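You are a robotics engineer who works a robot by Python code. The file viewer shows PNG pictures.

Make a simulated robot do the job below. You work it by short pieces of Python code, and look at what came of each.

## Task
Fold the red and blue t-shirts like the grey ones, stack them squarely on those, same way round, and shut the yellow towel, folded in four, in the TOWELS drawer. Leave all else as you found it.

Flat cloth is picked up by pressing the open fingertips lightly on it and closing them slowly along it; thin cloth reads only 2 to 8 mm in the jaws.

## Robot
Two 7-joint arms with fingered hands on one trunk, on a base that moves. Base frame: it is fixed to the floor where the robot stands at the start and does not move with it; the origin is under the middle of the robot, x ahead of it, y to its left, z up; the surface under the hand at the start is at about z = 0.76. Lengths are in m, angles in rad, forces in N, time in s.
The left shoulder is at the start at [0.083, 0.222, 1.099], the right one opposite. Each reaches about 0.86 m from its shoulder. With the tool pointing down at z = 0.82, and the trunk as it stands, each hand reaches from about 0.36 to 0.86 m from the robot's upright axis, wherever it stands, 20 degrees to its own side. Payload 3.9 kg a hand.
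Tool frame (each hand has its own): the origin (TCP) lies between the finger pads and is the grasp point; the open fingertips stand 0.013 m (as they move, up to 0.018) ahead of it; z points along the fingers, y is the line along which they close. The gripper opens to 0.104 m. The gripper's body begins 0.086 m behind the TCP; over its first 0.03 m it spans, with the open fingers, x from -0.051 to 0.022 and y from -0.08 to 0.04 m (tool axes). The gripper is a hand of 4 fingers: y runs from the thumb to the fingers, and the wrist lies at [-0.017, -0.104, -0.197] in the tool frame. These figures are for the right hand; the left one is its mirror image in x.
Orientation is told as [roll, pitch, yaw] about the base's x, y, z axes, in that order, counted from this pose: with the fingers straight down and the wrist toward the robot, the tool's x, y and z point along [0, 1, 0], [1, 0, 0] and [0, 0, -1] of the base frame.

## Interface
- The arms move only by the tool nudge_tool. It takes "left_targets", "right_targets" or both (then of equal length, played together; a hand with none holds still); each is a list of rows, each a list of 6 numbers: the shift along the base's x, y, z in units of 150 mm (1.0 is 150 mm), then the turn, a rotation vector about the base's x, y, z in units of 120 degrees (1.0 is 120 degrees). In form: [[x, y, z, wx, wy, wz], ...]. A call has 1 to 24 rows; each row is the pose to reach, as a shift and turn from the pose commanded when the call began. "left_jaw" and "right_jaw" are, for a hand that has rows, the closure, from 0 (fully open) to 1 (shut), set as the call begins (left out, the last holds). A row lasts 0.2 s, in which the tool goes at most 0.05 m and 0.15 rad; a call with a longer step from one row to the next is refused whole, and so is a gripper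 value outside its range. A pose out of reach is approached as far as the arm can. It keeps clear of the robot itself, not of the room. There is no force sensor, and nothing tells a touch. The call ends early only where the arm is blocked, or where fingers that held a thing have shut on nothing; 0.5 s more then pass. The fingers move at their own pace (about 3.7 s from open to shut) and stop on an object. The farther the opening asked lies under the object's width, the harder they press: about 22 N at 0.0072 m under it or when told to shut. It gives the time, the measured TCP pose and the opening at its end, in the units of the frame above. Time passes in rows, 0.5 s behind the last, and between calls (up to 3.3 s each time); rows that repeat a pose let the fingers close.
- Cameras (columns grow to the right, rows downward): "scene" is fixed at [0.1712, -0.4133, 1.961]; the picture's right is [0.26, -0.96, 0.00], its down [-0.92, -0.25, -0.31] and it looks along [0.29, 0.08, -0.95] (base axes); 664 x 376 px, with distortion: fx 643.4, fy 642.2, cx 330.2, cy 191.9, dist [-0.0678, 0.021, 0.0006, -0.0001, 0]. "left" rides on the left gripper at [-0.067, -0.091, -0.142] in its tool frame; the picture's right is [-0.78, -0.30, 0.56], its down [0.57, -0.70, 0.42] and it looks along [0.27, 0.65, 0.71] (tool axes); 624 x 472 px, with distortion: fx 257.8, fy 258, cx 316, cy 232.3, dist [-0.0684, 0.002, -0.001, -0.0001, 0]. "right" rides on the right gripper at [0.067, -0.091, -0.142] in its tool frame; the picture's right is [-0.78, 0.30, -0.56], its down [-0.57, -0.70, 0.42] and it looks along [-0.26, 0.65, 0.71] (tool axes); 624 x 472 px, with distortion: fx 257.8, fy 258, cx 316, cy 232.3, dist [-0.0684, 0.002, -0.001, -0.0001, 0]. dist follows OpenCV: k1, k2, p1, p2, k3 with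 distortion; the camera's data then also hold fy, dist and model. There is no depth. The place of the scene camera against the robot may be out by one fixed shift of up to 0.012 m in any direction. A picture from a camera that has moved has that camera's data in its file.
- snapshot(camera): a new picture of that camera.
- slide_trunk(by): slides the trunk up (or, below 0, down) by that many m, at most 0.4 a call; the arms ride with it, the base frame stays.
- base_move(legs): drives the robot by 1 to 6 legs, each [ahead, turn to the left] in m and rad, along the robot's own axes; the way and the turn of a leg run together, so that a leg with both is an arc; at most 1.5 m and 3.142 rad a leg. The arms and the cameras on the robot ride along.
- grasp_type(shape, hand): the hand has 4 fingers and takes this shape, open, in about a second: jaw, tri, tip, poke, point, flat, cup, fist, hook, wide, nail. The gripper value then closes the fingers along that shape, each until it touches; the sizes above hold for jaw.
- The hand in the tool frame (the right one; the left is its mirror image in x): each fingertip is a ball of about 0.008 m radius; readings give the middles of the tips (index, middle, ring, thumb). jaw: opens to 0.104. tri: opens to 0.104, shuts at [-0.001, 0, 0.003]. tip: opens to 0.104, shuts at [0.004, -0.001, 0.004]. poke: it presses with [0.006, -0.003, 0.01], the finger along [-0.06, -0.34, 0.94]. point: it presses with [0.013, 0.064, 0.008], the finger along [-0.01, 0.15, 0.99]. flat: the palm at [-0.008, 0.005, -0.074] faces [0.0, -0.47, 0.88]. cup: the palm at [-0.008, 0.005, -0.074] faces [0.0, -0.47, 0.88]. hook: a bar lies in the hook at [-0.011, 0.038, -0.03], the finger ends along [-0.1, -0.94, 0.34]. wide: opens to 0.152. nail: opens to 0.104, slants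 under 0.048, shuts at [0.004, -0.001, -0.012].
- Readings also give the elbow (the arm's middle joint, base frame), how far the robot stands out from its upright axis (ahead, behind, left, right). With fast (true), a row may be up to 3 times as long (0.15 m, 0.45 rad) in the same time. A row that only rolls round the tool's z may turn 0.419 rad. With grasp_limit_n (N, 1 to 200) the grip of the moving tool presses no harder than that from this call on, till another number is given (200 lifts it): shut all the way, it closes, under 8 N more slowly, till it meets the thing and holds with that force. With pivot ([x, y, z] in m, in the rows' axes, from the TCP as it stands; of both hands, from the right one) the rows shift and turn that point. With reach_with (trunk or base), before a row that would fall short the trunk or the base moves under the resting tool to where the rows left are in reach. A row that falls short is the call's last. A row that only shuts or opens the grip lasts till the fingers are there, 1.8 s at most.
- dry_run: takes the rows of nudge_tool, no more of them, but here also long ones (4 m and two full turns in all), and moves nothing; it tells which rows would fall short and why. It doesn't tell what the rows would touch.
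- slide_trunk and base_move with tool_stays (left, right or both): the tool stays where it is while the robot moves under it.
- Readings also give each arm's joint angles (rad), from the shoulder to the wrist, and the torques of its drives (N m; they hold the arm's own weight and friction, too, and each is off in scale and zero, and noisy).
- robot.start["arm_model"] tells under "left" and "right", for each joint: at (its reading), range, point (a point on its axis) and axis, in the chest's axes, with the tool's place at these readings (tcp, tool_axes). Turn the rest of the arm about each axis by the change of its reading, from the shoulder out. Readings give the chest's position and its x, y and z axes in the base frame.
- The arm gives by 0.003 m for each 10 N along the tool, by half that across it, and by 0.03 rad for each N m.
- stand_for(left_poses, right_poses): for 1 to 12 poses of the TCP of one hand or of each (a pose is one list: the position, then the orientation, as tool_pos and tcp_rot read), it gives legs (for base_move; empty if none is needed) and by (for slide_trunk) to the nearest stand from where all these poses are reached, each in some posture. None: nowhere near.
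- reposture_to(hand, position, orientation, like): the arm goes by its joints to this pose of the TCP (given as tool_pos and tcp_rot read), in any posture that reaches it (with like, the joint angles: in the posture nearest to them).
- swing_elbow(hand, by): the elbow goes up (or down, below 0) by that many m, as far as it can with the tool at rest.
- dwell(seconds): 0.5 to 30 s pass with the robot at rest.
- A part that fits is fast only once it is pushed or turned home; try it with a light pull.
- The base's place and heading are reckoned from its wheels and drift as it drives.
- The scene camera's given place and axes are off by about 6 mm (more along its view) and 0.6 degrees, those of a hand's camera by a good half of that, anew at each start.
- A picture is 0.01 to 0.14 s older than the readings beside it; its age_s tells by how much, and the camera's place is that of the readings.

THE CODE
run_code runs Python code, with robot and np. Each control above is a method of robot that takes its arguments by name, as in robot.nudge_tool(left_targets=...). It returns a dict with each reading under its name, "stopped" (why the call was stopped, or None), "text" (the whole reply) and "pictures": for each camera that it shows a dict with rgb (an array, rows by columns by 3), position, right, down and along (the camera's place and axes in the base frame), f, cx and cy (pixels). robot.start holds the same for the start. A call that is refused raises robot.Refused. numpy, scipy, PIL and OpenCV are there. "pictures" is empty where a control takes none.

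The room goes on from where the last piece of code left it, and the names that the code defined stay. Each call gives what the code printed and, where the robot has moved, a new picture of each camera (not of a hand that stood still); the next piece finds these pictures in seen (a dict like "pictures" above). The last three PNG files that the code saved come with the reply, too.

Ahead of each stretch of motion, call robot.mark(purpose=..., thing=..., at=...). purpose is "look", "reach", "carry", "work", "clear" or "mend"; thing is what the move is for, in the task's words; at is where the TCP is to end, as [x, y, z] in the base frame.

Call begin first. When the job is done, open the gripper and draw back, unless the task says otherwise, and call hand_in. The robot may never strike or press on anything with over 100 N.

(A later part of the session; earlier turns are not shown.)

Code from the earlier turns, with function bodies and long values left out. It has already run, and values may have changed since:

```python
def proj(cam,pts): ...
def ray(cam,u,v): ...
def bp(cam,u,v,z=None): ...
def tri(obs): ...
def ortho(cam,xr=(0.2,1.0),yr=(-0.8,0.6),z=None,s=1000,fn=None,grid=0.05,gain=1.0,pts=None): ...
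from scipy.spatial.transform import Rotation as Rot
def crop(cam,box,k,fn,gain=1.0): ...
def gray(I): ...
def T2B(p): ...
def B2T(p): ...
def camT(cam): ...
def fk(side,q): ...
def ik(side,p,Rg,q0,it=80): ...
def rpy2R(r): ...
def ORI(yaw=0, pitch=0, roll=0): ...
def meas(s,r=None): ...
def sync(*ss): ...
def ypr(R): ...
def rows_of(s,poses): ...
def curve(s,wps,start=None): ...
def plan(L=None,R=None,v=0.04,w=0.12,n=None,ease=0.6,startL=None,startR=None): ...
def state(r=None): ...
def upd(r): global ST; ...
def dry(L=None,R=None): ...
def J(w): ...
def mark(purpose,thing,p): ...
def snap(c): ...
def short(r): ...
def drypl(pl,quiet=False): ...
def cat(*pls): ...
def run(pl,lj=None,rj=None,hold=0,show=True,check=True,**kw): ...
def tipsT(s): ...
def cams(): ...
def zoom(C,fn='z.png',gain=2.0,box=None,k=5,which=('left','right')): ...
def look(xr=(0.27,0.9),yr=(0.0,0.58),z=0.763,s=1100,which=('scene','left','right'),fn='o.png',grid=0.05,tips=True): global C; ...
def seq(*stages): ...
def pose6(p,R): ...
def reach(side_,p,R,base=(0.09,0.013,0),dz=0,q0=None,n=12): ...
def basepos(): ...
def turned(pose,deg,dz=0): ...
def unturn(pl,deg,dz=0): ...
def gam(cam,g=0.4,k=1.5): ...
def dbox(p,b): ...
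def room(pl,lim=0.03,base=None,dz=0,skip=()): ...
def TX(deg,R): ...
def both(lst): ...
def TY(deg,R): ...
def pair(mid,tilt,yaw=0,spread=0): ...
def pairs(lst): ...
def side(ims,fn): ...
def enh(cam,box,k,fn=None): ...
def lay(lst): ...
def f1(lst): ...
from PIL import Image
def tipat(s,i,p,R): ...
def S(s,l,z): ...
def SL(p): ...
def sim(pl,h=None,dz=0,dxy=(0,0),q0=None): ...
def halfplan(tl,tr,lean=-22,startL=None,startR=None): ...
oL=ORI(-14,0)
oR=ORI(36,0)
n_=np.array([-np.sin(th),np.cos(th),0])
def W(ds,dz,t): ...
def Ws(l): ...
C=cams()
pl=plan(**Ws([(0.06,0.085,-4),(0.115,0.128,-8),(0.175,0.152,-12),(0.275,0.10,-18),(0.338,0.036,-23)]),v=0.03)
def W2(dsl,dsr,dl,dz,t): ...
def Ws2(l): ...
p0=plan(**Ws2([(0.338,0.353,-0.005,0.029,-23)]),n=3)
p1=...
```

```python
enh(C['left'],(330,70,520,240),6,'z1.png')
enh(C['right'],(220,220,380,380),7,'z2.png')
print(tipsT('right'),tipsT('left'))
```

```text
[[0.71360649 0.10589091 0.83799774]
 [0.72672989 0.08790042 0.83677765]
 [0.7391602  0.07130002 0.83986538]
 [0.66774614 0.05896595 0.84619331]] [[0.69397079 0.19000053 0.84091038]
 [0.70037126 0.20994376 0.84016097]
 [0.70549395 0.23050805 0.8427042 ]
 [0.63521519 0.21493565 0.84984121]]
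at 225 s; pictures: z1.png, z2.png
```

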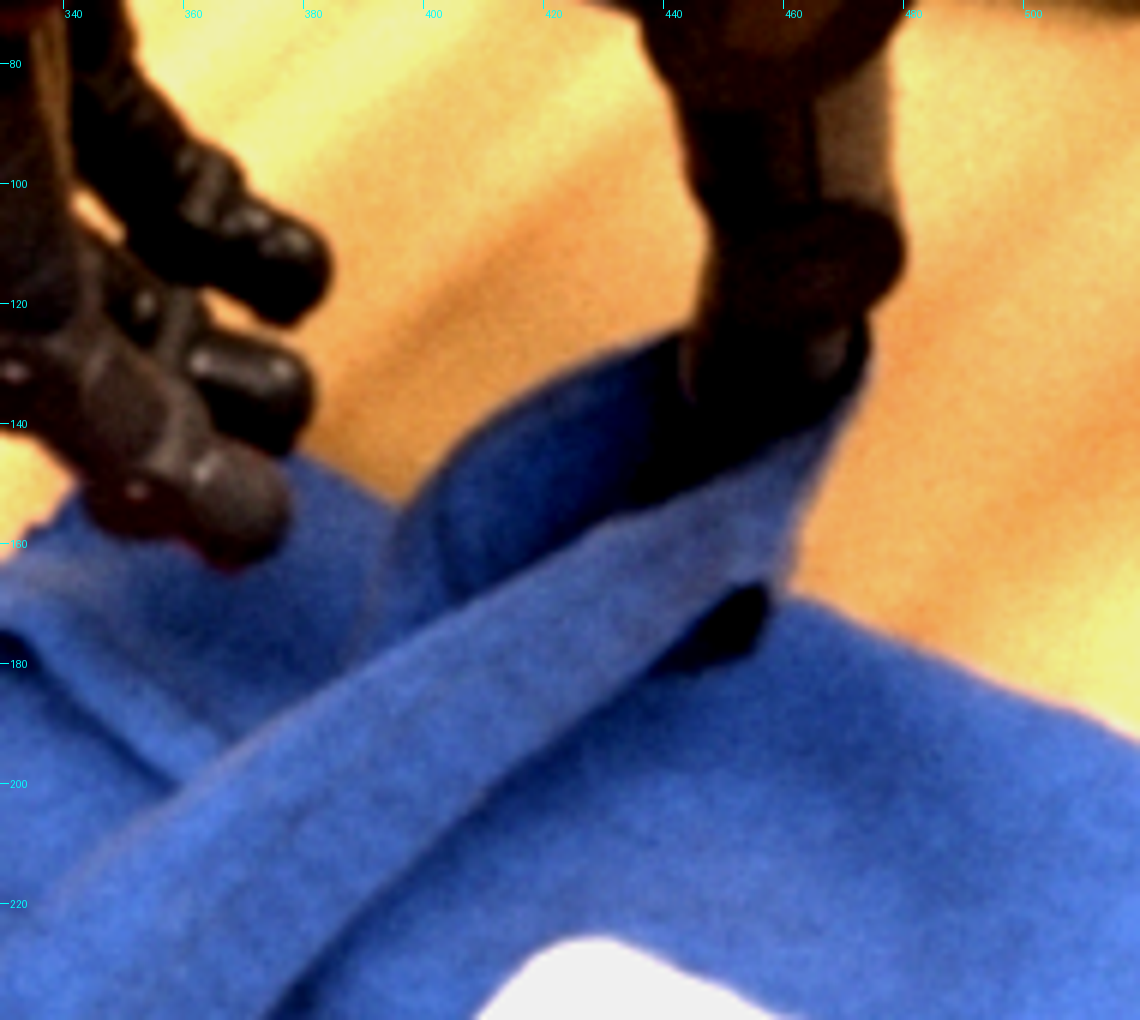

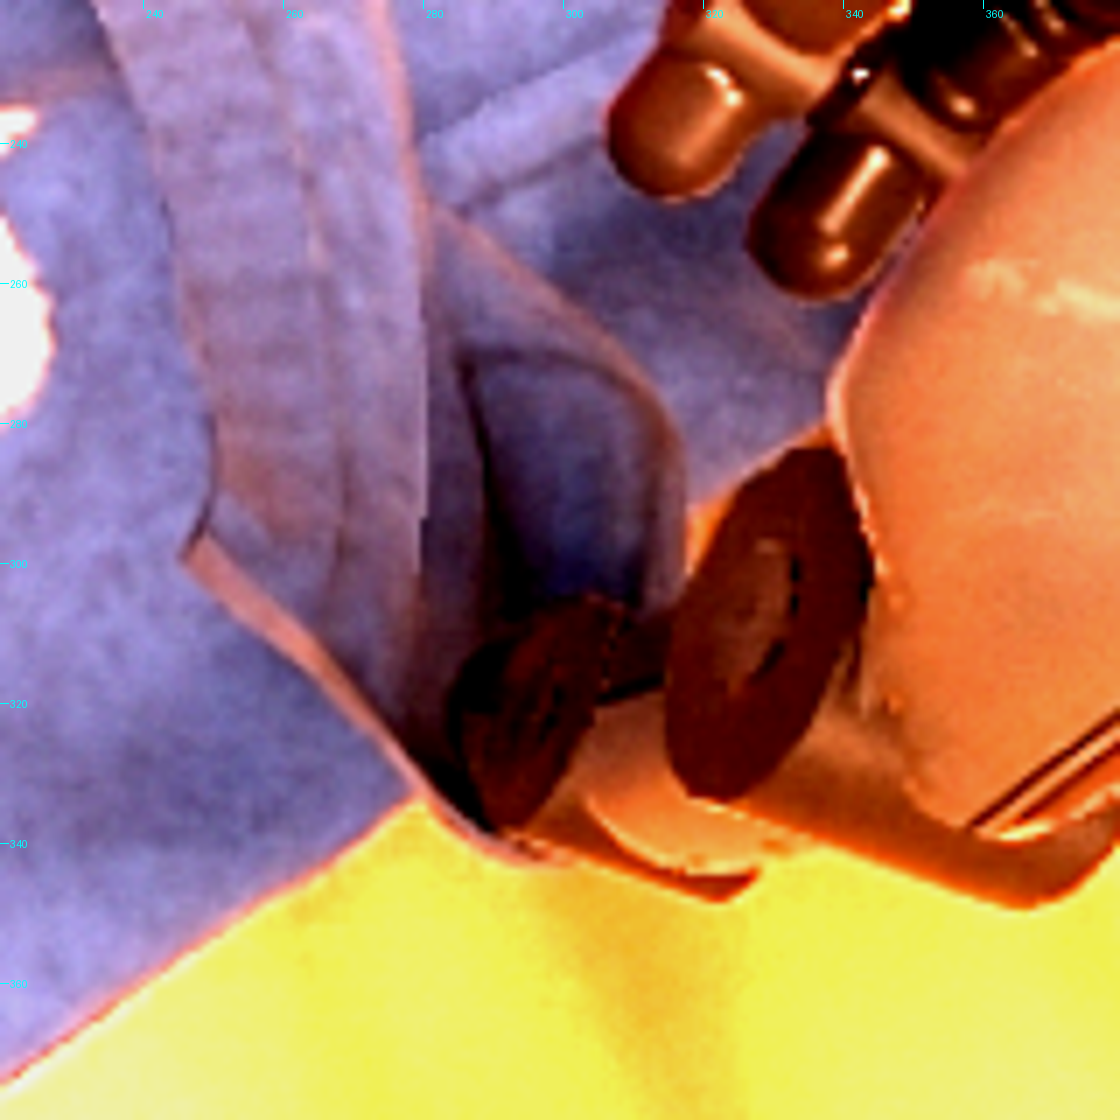

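```python
crop(C['left'],(290,170,500,400),5,'z1.png',1.7);crop(C['right'],(110,120,340,350),5,'z2.png',1.9)
```

```text
at 225 s; pictures: z1.png, z2.png
```

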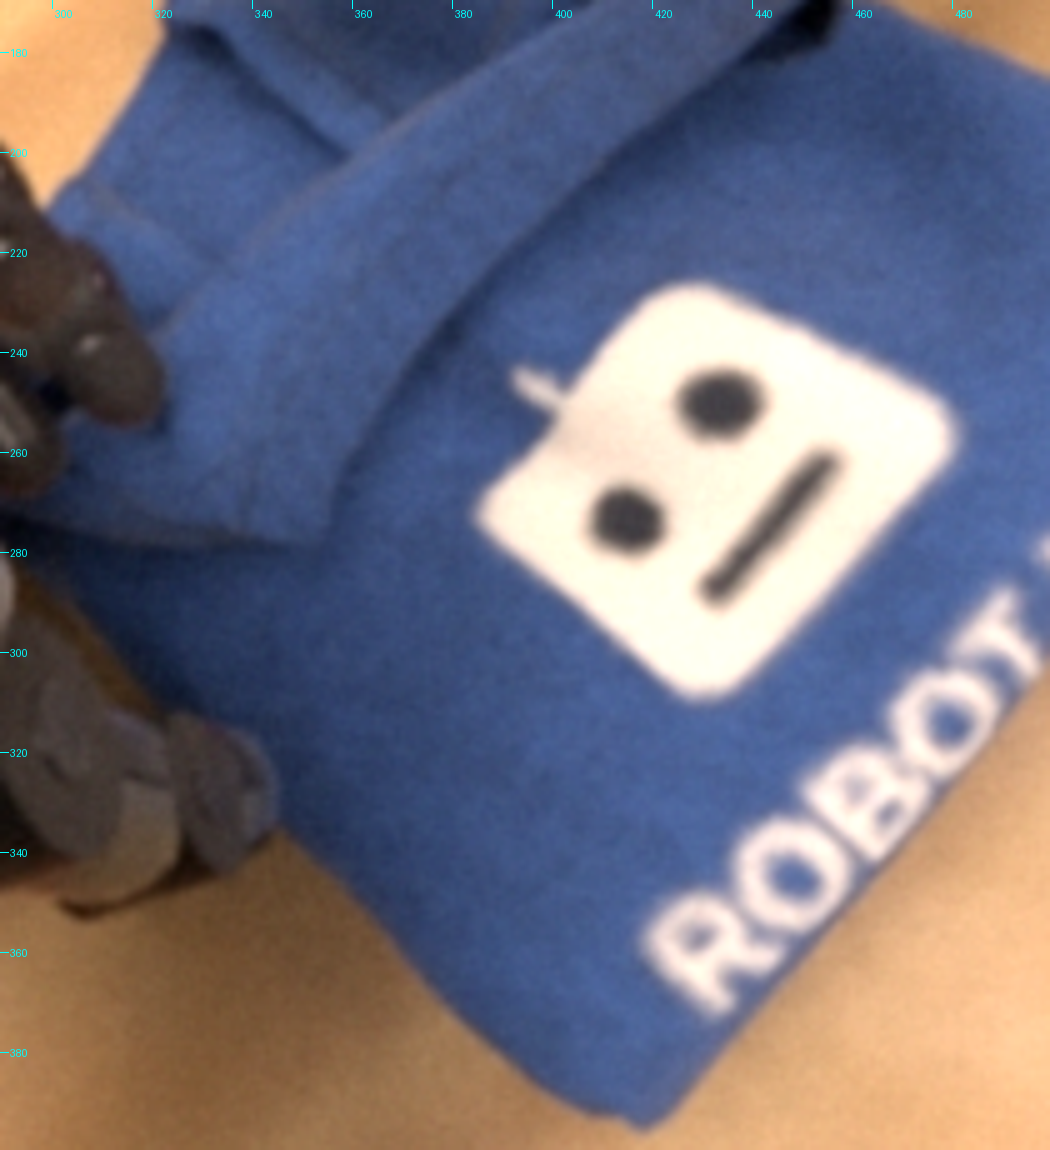

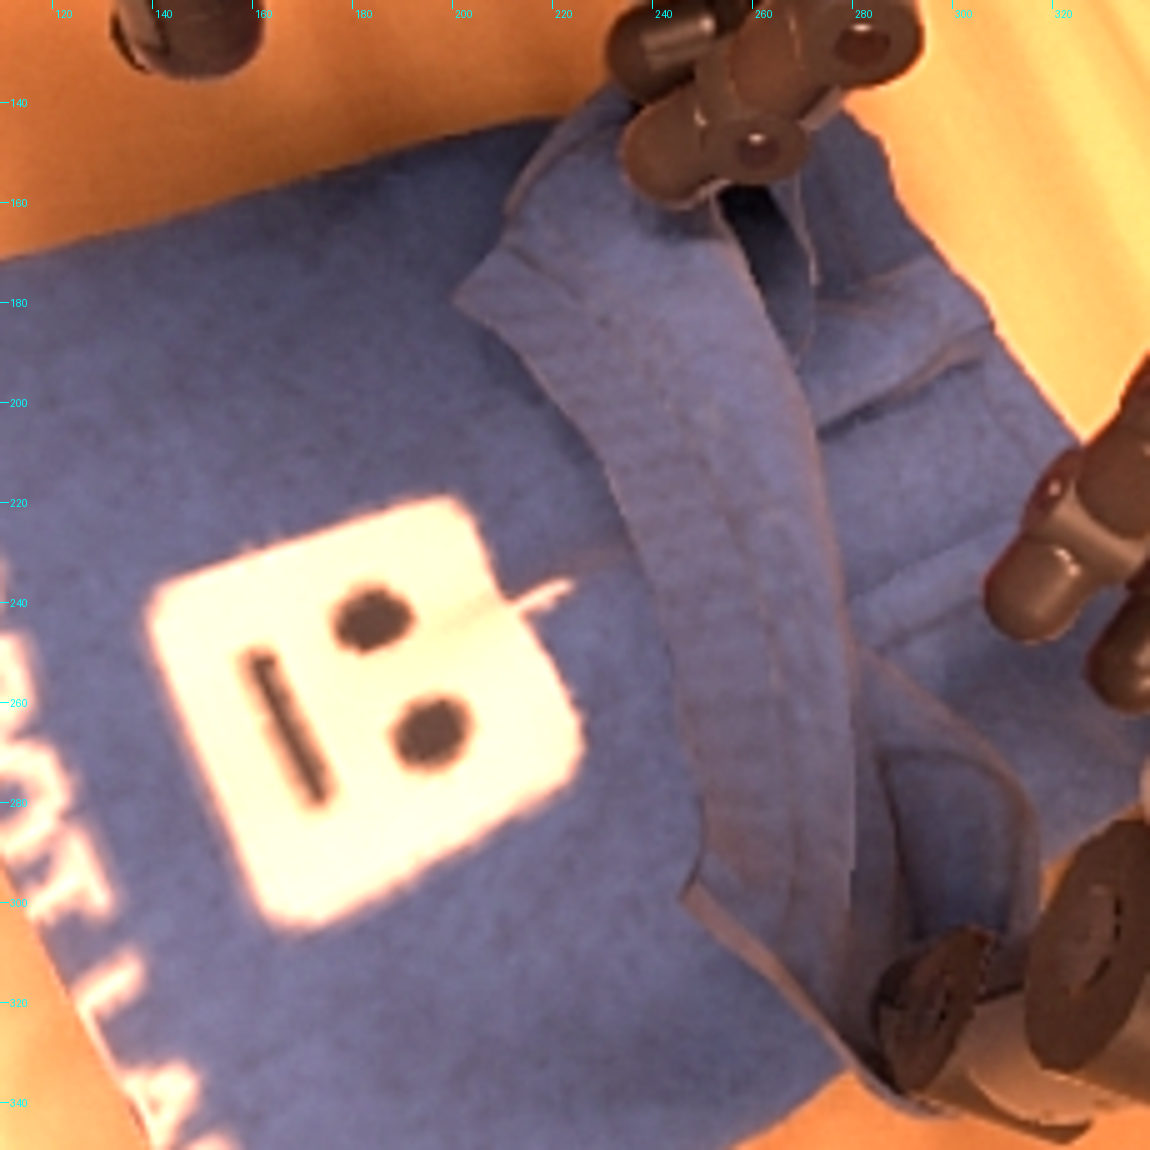

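```python
Lc,Rc=C['left'],C['right']
for nme,a,b in [('eyeL',(415,273.5),(184,243)),('eyeR',(433.5,250),(196,266)),('ant',(393,244),(223.5,236.5)),('collarL',(354,278),(200.5,179)),('collarR',(457,178),(246,299))]:
    p,e=tri([(Lc,*a),(Rc,*b)]);print(nme,p.round(4),SL(p),e)
```

```text
eyeL [0.6373 0.1525 0.7908] [0.2722 0.0228] [array([3.5, 1.8]), array([ 3.3, -2.3])]
eyeR [0.6379 0.13   0.7989] [0.2686 0.0006] [array([3.8, 1.8]), array([ 3.4, -2.6])]
ant [0.6669 0.1468 0.7946] [0.3002 0.0118] [array([3. , 1.6]), array([ 2.8, -2.1])]
collarL [0.6599 0.1885 0.8196] [0.301  0.0541] [array([2.5, 1.6]), array([ 2.4, -1.7])]
collarR [0.6501 0.0903 0.8389] [ 0.2733 -0.0406] [array([3. , 1.3]), array([ 2.6, -2.2])]
at 225 s; pictures: none, as the robot has not moved
```

```python
def Qt(t): return Rot.from_rotvec(np.radians(-t)*n_).as_matrix()
def TL(s,l,z,t,i=3): return tipat('left',i,S(s,l,z),Qt(t)@oL)
def TR(s,l,z,t,i=3): return tipat('right',i,S(s,l,z),Qt(t)@oR)
print(SL(tipsT('left')[3]),SL(tipsT('right')[3]))
L=[TL(0.272,0.070,0.828,12),TL(0.276,0.060,0.804,25),TL(0.32,0.058,0.806,23),TL(0.365,0.058,0.815,14),TL(0.408,0.062,0.806,3)]
R=[TR(0.287,-0.074,0.846,-5),TR(0.29,-0.073,0.845,0),TR(0.325,-0.070,0.845,3),TR(0.365,-0.066,0.84,3),TR(0.40,-0.062,0.835,0)]
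pl=plan(L=L,R=R,v=0.022,w=0.13)
room(pl,skip=('table',))
mark('work','blue t-shirt: smooth the collar',L[-1][0])
run(pl)
look(xr=(0.5,0.9),yr=(-0.02,0.33),z=0.785,s=1800)
Image.fromarray(np.hstack([C['left']['rgb'],C['right']['rgb']])).resize((1872,708),Image.LANCZOS).save('h.png')
```

```text
[0.2816 0.0846] [ 0.2849 -0.0747]
rows 13
left at [0.7951 0.2088 0.8104] [-14.1   2.7   1.3] err mm [-0.3  0.4 -0.2] w 0.0477 elbow [0.349 0.336 1.014] 
   q [0.852, 0.374, -0.787, 1.129, 0.623, -0.892, 0.319] tq [13.15, 3.55, 4.8, 6.86, -1.14, 0.63, -0.01] 
   tips [[-0.0101, 0.0309, 0.0044], [0.0108, 0.0323, 0.0037], [0.0318, 0.0319, -0.0001], [-0.0004, -0.0328, 0.003]]
right at [0.8053 0.1117 0.8391] [36.   0.1  0.1] err mm [ 0.  -0.7  0.1] w 0.0482 elbow [ 0.471 -0.2    1.045] 
   q [0.97, 0.431, -0.937, 1.182, 0.756, -0.942, 0.445] tq [18.12, 3.18, 6.4, 3.87, -1.17, 0.62, 0.15] 
   tips [[0.0107, 0.032, 0.0045], [-0.0116, 0.0322, 0.0043], [-0.0321, 0.0321, -0.0001], [-0.0003, -0.0332, 0.004]]
t 228.8 stopped None chest [0.0889, -0.007, 1.1746] base [0.0898, -0.0052, 0.012]
at 229 s; pictures: scene, right, left, o.png, h.png
```

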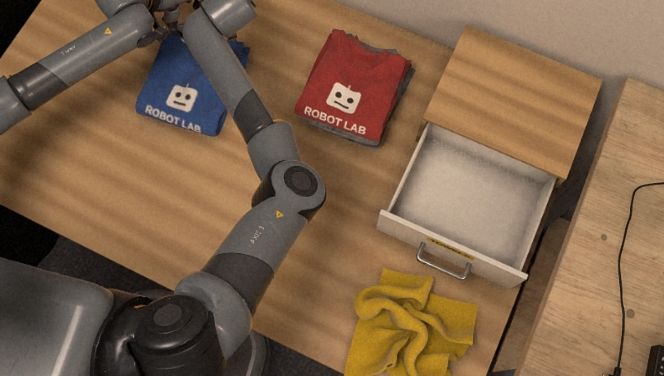

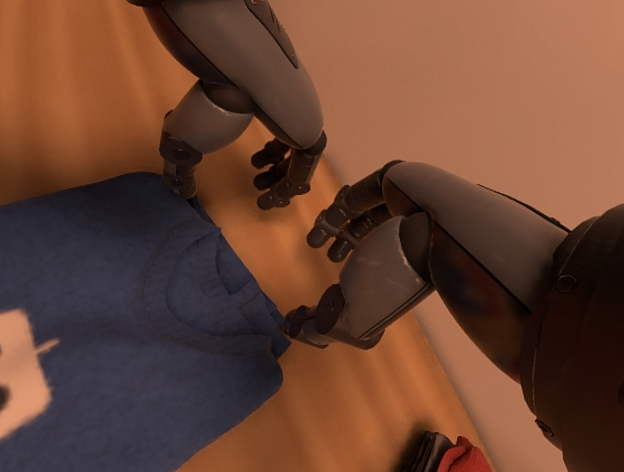

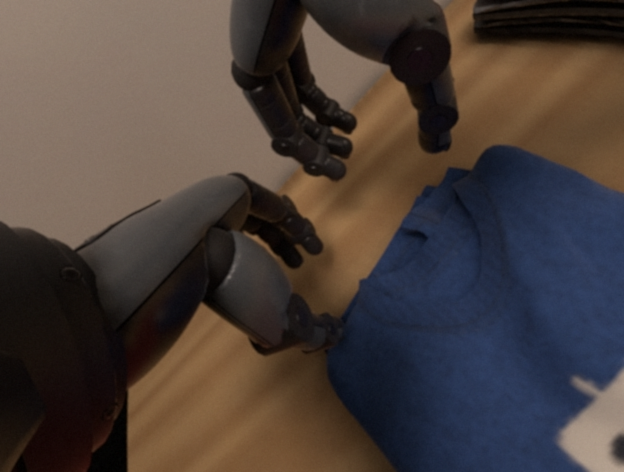

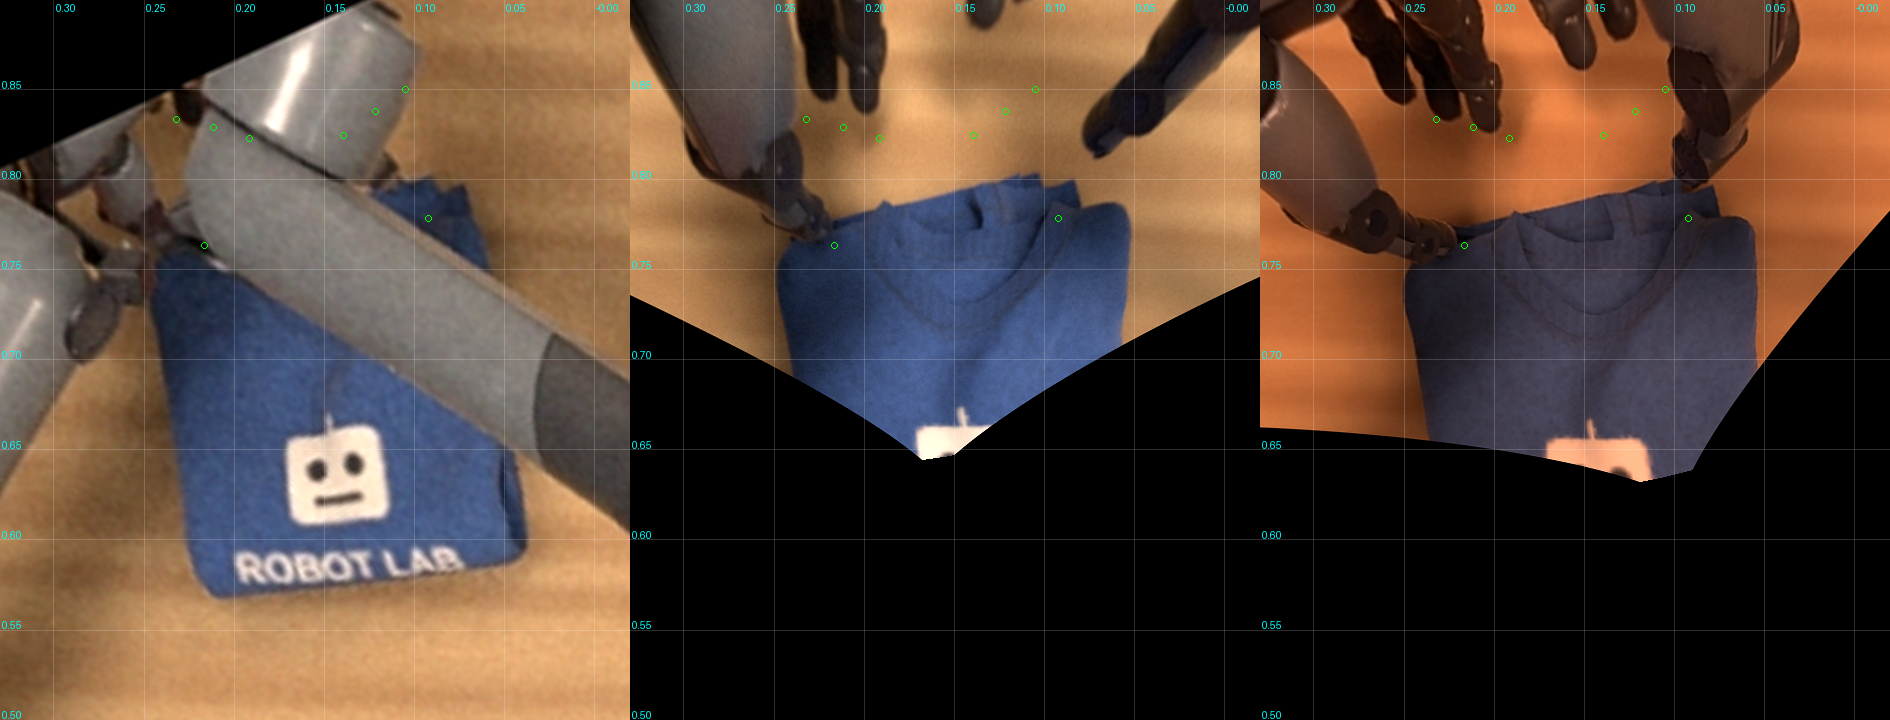

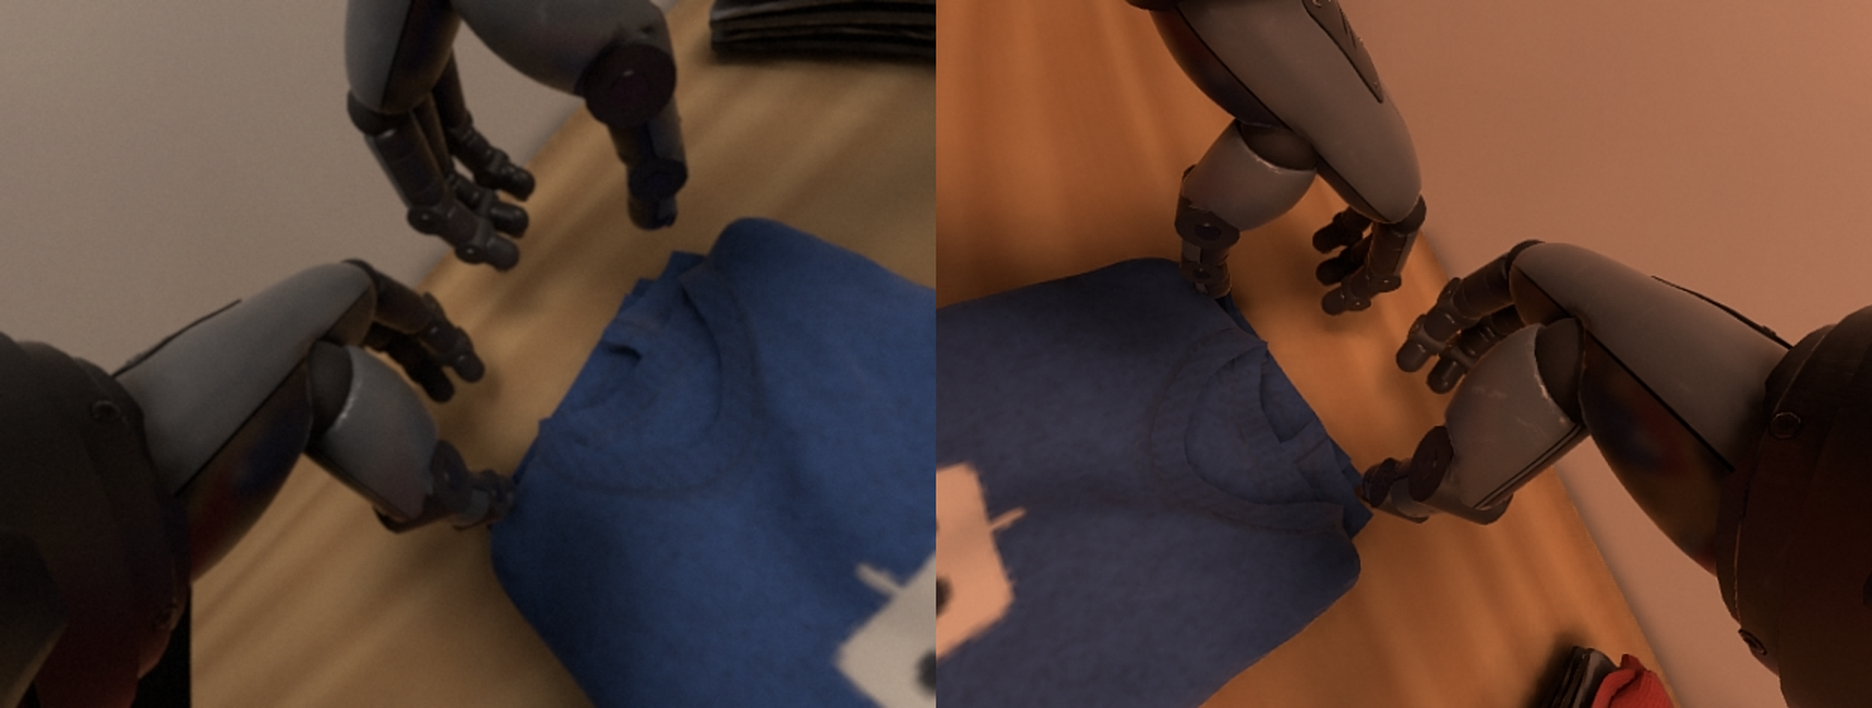

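```python
gL=np.array((0.7655,0.2145,0.779));gR=np.array((0.7835,0.096,0.7765))
ax0=7.0
oLb=ORI(ax0-23,0);oRb=ORI(ax0+27,0)
def Qa(t,ax): return Rot.from_rotvec(np.radians(-t)*np.array([-np.sin(np.radians(ax)),np.cos(np.radians(ax)),0])).as_matrix()
def P(mid,tilt,ax,spread=0):
    Q=Rot.from_euler('z',ax-ax0,degrees=True).as_matrix();h=(gL-gR)/2;h=h*(1+spread/2/np.linalg.norm(h))
    return (np.array(mid)+Q@h,Qa(tilt,ax)@Q@oLb),(np.array(mid)-Q@h,Qa(tilt,ax)@Q@oRb)
def Ps(l): w=[P(*x) for x in l];return dict(L=[x[0] for x in w],R=[x[1] for x in w])
m0=(gL+gR)/2
a=P(m0+[0.008,0,0.04],-3,ax0);b=P(m0+[0,0,0.022],-7,ax0);c=P(m0,-7,ax0)
pg=plan(L=[((0.789,0.21,0.821),a[0][1]),((0.768,0.214,0.812),b[0][1]),c[0]],R=[((0.795,0.105,0.827),a[1][1]),((0.785,0.097,0.81),b[1][1]),c[1]],v=0.018)
lift=plan(**Ps([(m0+[-0.005,-0.003,0.07],10,9),((0.755,0.125,0.95),24,16),((0.737,0.07,1.04),33,24)]),startL=c[0],startR=c[1],v=0.035)
print(drypl(cat(pg,lift)),len(pg['left']),len(lift['left']));room(cat(pg,lift),skip=('table',),lim=0.04)
top=0.83
hov=P((0.715,-0.166,1.04),33,3)
ly=plan(**Ps([((0.724,-0.166,top+0.176),33,3),((0.768,-0.165,top+0.144),28,3),((0.825,-0.162,top+0.091),20,3),((0.86,-0.16,top+0.044),12,3),((0.872,-0.159,top+0.028),8,3),((0.885,-0.159,top+0.03),10,3),((0.88,-0.159,top+0.08),12,3)]),startL=hov[0],startR=hov[1],v=0.03)
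for turn in(-21,-24):
  for dz in (0,-0.04,-0.08):
    print(turn,dz,drypl(unturn(ly,turn,dz),quiet=True),{s:(v['emax'],v['bad']) for s,v in sim(ly,10.8+turn,dz).items()})
```

```text
True 5 11
-21 0 False {'left': (0.0003, []), 'right': (0.0195, [8, 9, 10])}
-21 -0.04 False {'left': (0.0002, []), 'right': (0.0025, [9])}
-21 -0.08 True {'left': (0.0002, []), 'right': (0.0002, [])}
-24 0 False {'left': (0.0002, []), 'right': (0.0346, [8, 9, 10, 11])}
-24 -0.04 False {'left': (0.0002, []), 'right': (0.0242, [8, 9, 10])}
-24 -0.08 False {'left': (0.0002, []), 'right': (0.0152, [8, 9, 10])}
at 229 s; pictures: scene
```

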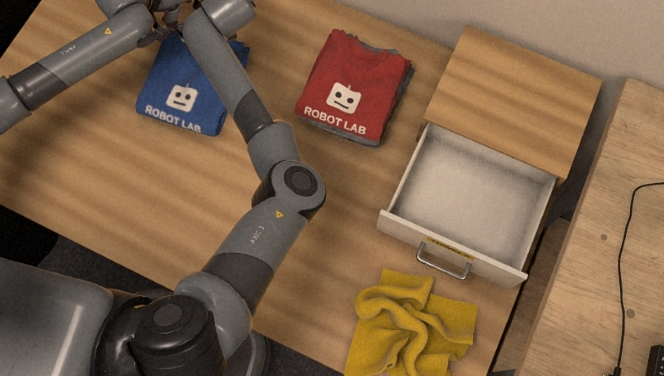

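```python
for turn in(-14,-16,-18):
  for dz in (0,-0.04):
    print(turn,dz,drypl(unturn(ly,turn,dz),quiet=True),{s:(v['emax'],v['bad'],v['q4']) for s,v in sim(ly,10.8+turn,dz).items()})
```

```text
-14 0 True {'left': (0.0003, [], (np.float64(0.28), np.float64(1.74))), 'right': (0.0002, [], (np.float64(0.79), np.float64(2.08)))}
-14 -0.04 True {'left': (0.0002, [], (np.float64(0.52), np.float64(1.77))), 'right': (0.0002, [], (np.float64(0.89), np.float64(2.11)))}
-16 0 True {'left': (0.0002, [], (np.float64(0.51), np.float64(1.78))), 'right': (0.0002, [], (np.float64(0.67), np.float64(2.06)))}
-16 -0.04 True {'left': (0.0003, [], (np.float64(0.66), np.float64(1.81))), 'right': (0.0002, [], (np.float64(0.8), np.float64(2.09)))}
-18 0 True {'left': (0.0003, [], (np.float64(0.65), np.float64(1.81))), 'right': (0.0003, [], (np.float64(0.45), np.float64(2.03)))}
-18 -0.04 True {'left': (0.0003, [], (np.float64(0.77), np.float64(1.84))), 'right': (0.0002, [], (np.float64(0.68), np.float64(2.06)))}
at 229 s; pictures: scene
```

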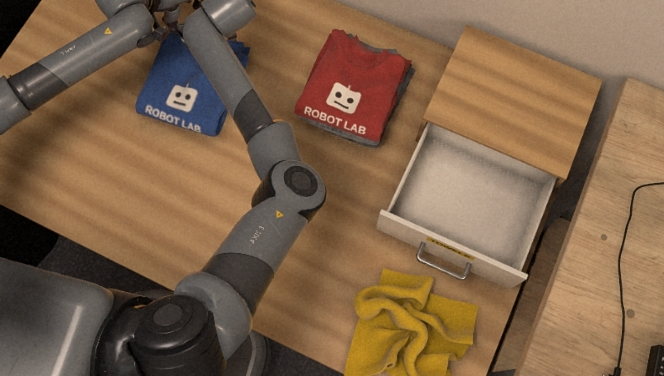

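```python
mark('reach','blue t-shirt (folded)',gR)
run(pg,show=False)
run(plan(**Ps([(m0+[-0.001,0,-0.0005],-3,ax0)]),n=7),lj=1,rj=1,hold=2)
look(xr=(0.5,0.9),yr=(-0.02,0.33),z=0.785,s=1800)
zoom(C)
```

```text
rows 9
left at [0.764  0.2142 0.7819] [-16.1  -2.8  -1.1] err mm [-0.5 -0.3  3.4] w 0.0051 elbow [0.34  0.343 1.006] 
   q [0.813, 0.391, -0.78, 1.15, 0.717, -0.953, 0.243] tq [10.86, 3.33, 3.28, 4.73, -1.0, 0.36, -0.04] 
   tips [[-0.0068, 0.0003, 0.0033], [0.0111, 0.0016, 0.0028], [0.0292, -0.0009, 0.0014], [0.0017, -0.0185, 0.0021]]
right at [0.7816 0.0963 0.7793] [34.2 -2.9  1.4] err mm [-0.9  0.3  3.3] w 0.0 elbow [ 0.457 -0.207  1.023] 
   q [0.89, 0.426, -0.979, 1.164, 0.733, -0.897, 0.487] tq [14.62, 3.25, 5.22, 2.27, -1.0, 0.23, 0.06] 
   tips [[0.0076, 0.003, 0.0038], [-0.0118, 0.0045, 0.0041], [-0.0294, 0.0011, 0.0012], [-0.0021, -0.0172, 0.0046]]
t 232.6 stopped None chest [0.0869, -0.0069, 1.1744] base [0.0898, -0.0052, 0.012]
at 233 s; pictures: scene, right, left, o.png, z.png
```

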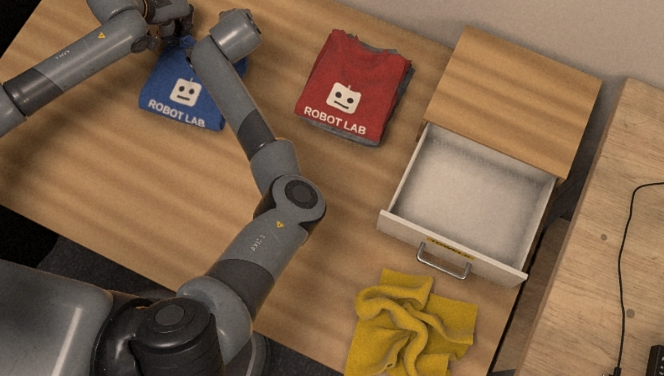

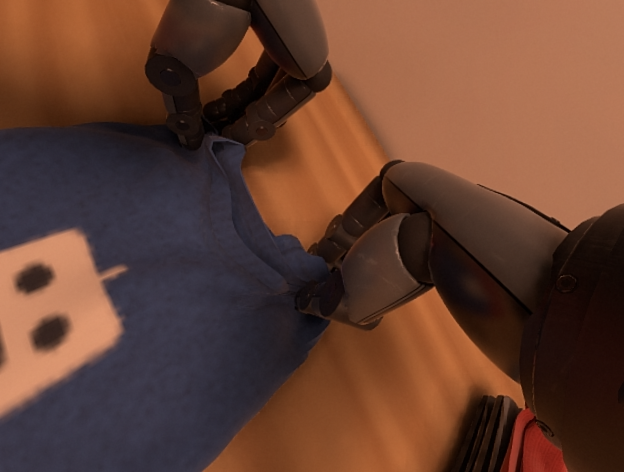

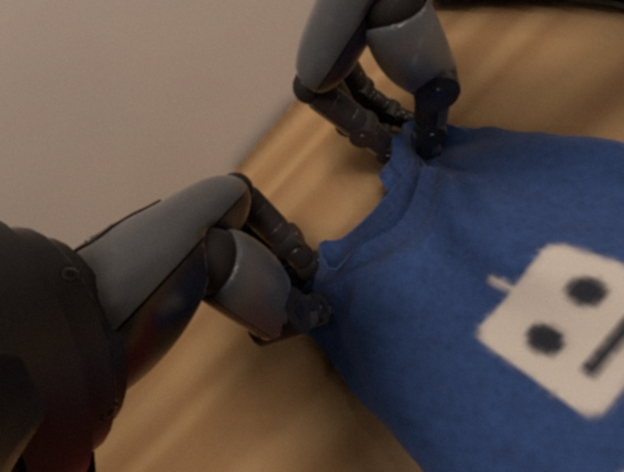

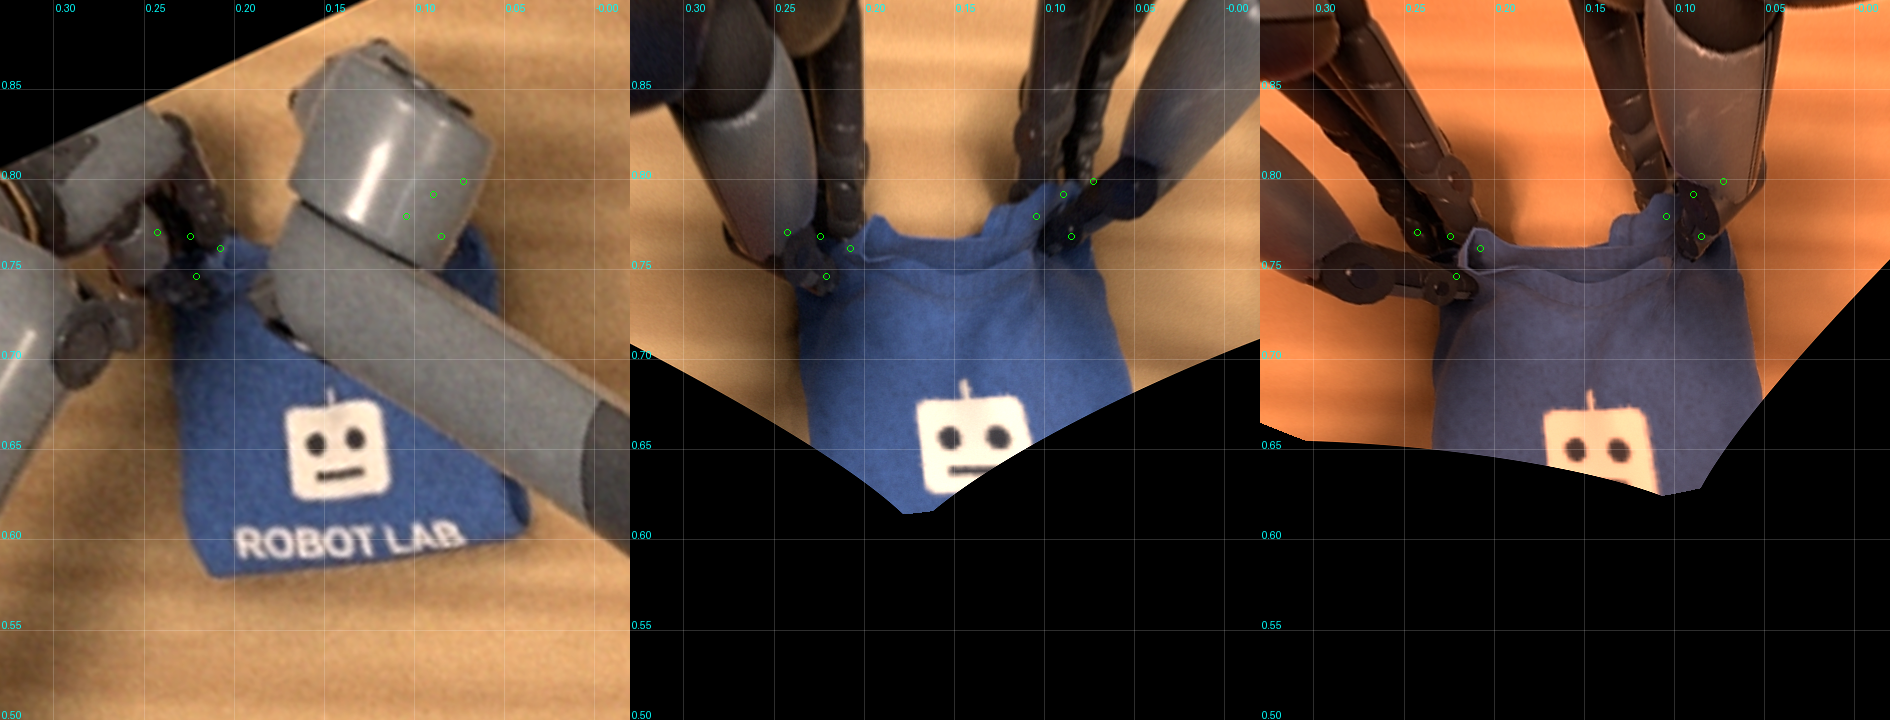

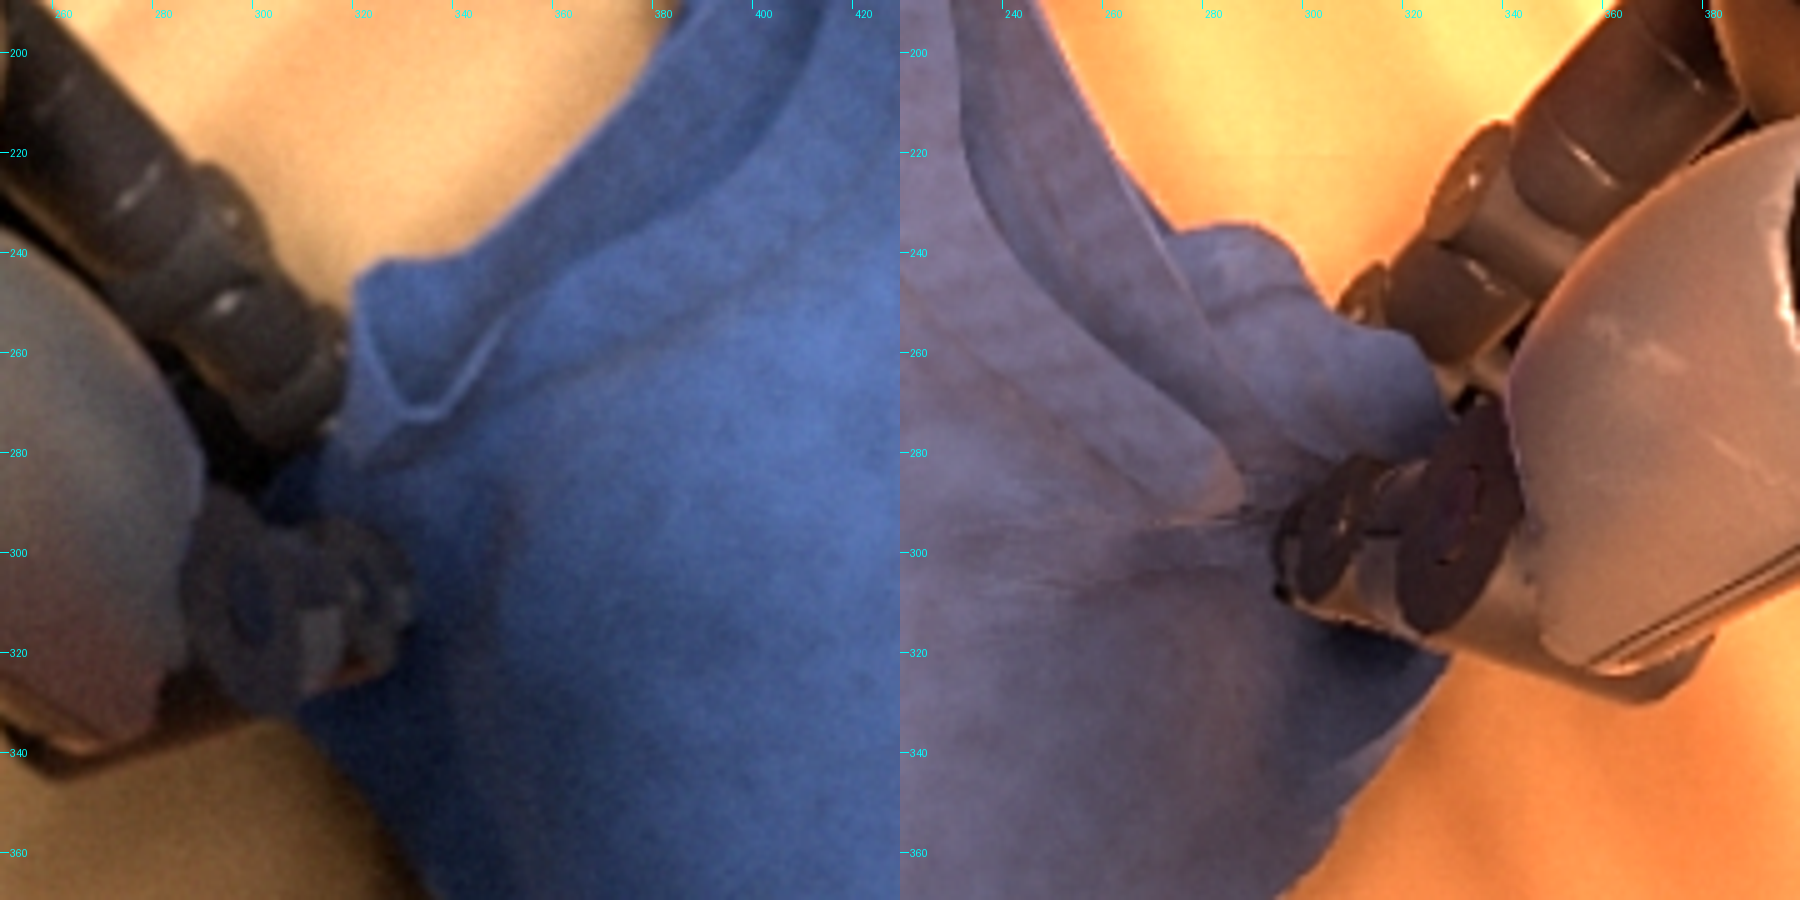

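```python
pl=plan(**Ps([(m0+[-0.005,-0.002,0.075],10,8)]),n=5)
mark('carry','blue t-shirt (folded)',P((0.872,-0.159,0.858),8,3)[1][0])
run(pl)
C=cams()
Image.fromarray(np.hstack([C['left']['rgb'],C['right']['rgb']])).resize((1872,708),Image.LANCZOS).save('h.png')
crop(C['scene'],(110,0,290,160),6,'z1.png',1.3);
```

```text
rows 5
left at [0.7591 0.2132 0.8537] [-15.4   9.    3.8] err mm [-0.4  0.9 -0.3] w 0.0 elbow [0.306 0.379 0.994] 
   q [0.696, 0.513, -0.744, 1.503, 0.48, -0.946, 0.417] tq [12.35, 3.38, 5.9, 6.83, -1.39, 0.46, -0.1] 
   tips [[-0.0069, 0.0003, 0.0043], [0.0114, 0.001, 0.0044], [0.0292, -0.0009, 0.0014], [0.0014, -0.0151, 0.0023]]
right at [0.7792 0.0939 0.8521] [35.3  9.  -4.5] err mm [-0.3 -0.3  0.6] w 0.0 elbow [ 0.446 -0.254  1.017] 
   q [0.801, 0.56, -0.932, 1.496, 0.45, -0.918, 0.644] tq [16.55, 3.06, 7.33, 3.53, -1.24, 0.45, 0.09] 
   tips [[0.0064, 0.0046, 0.005], [-0.0108, 0.0045, 0.0045], [-0.0294, 0.0011, 0.0012], [-0.0006, -0.0141, 0.0026]]
t 234.3 stopped None chest [0.0888, -0.0068, 1.1743] base [0.0898, -0.0052, 0.012]
at 234 s; pictures: scene, right, left, h.png, z1.png
```

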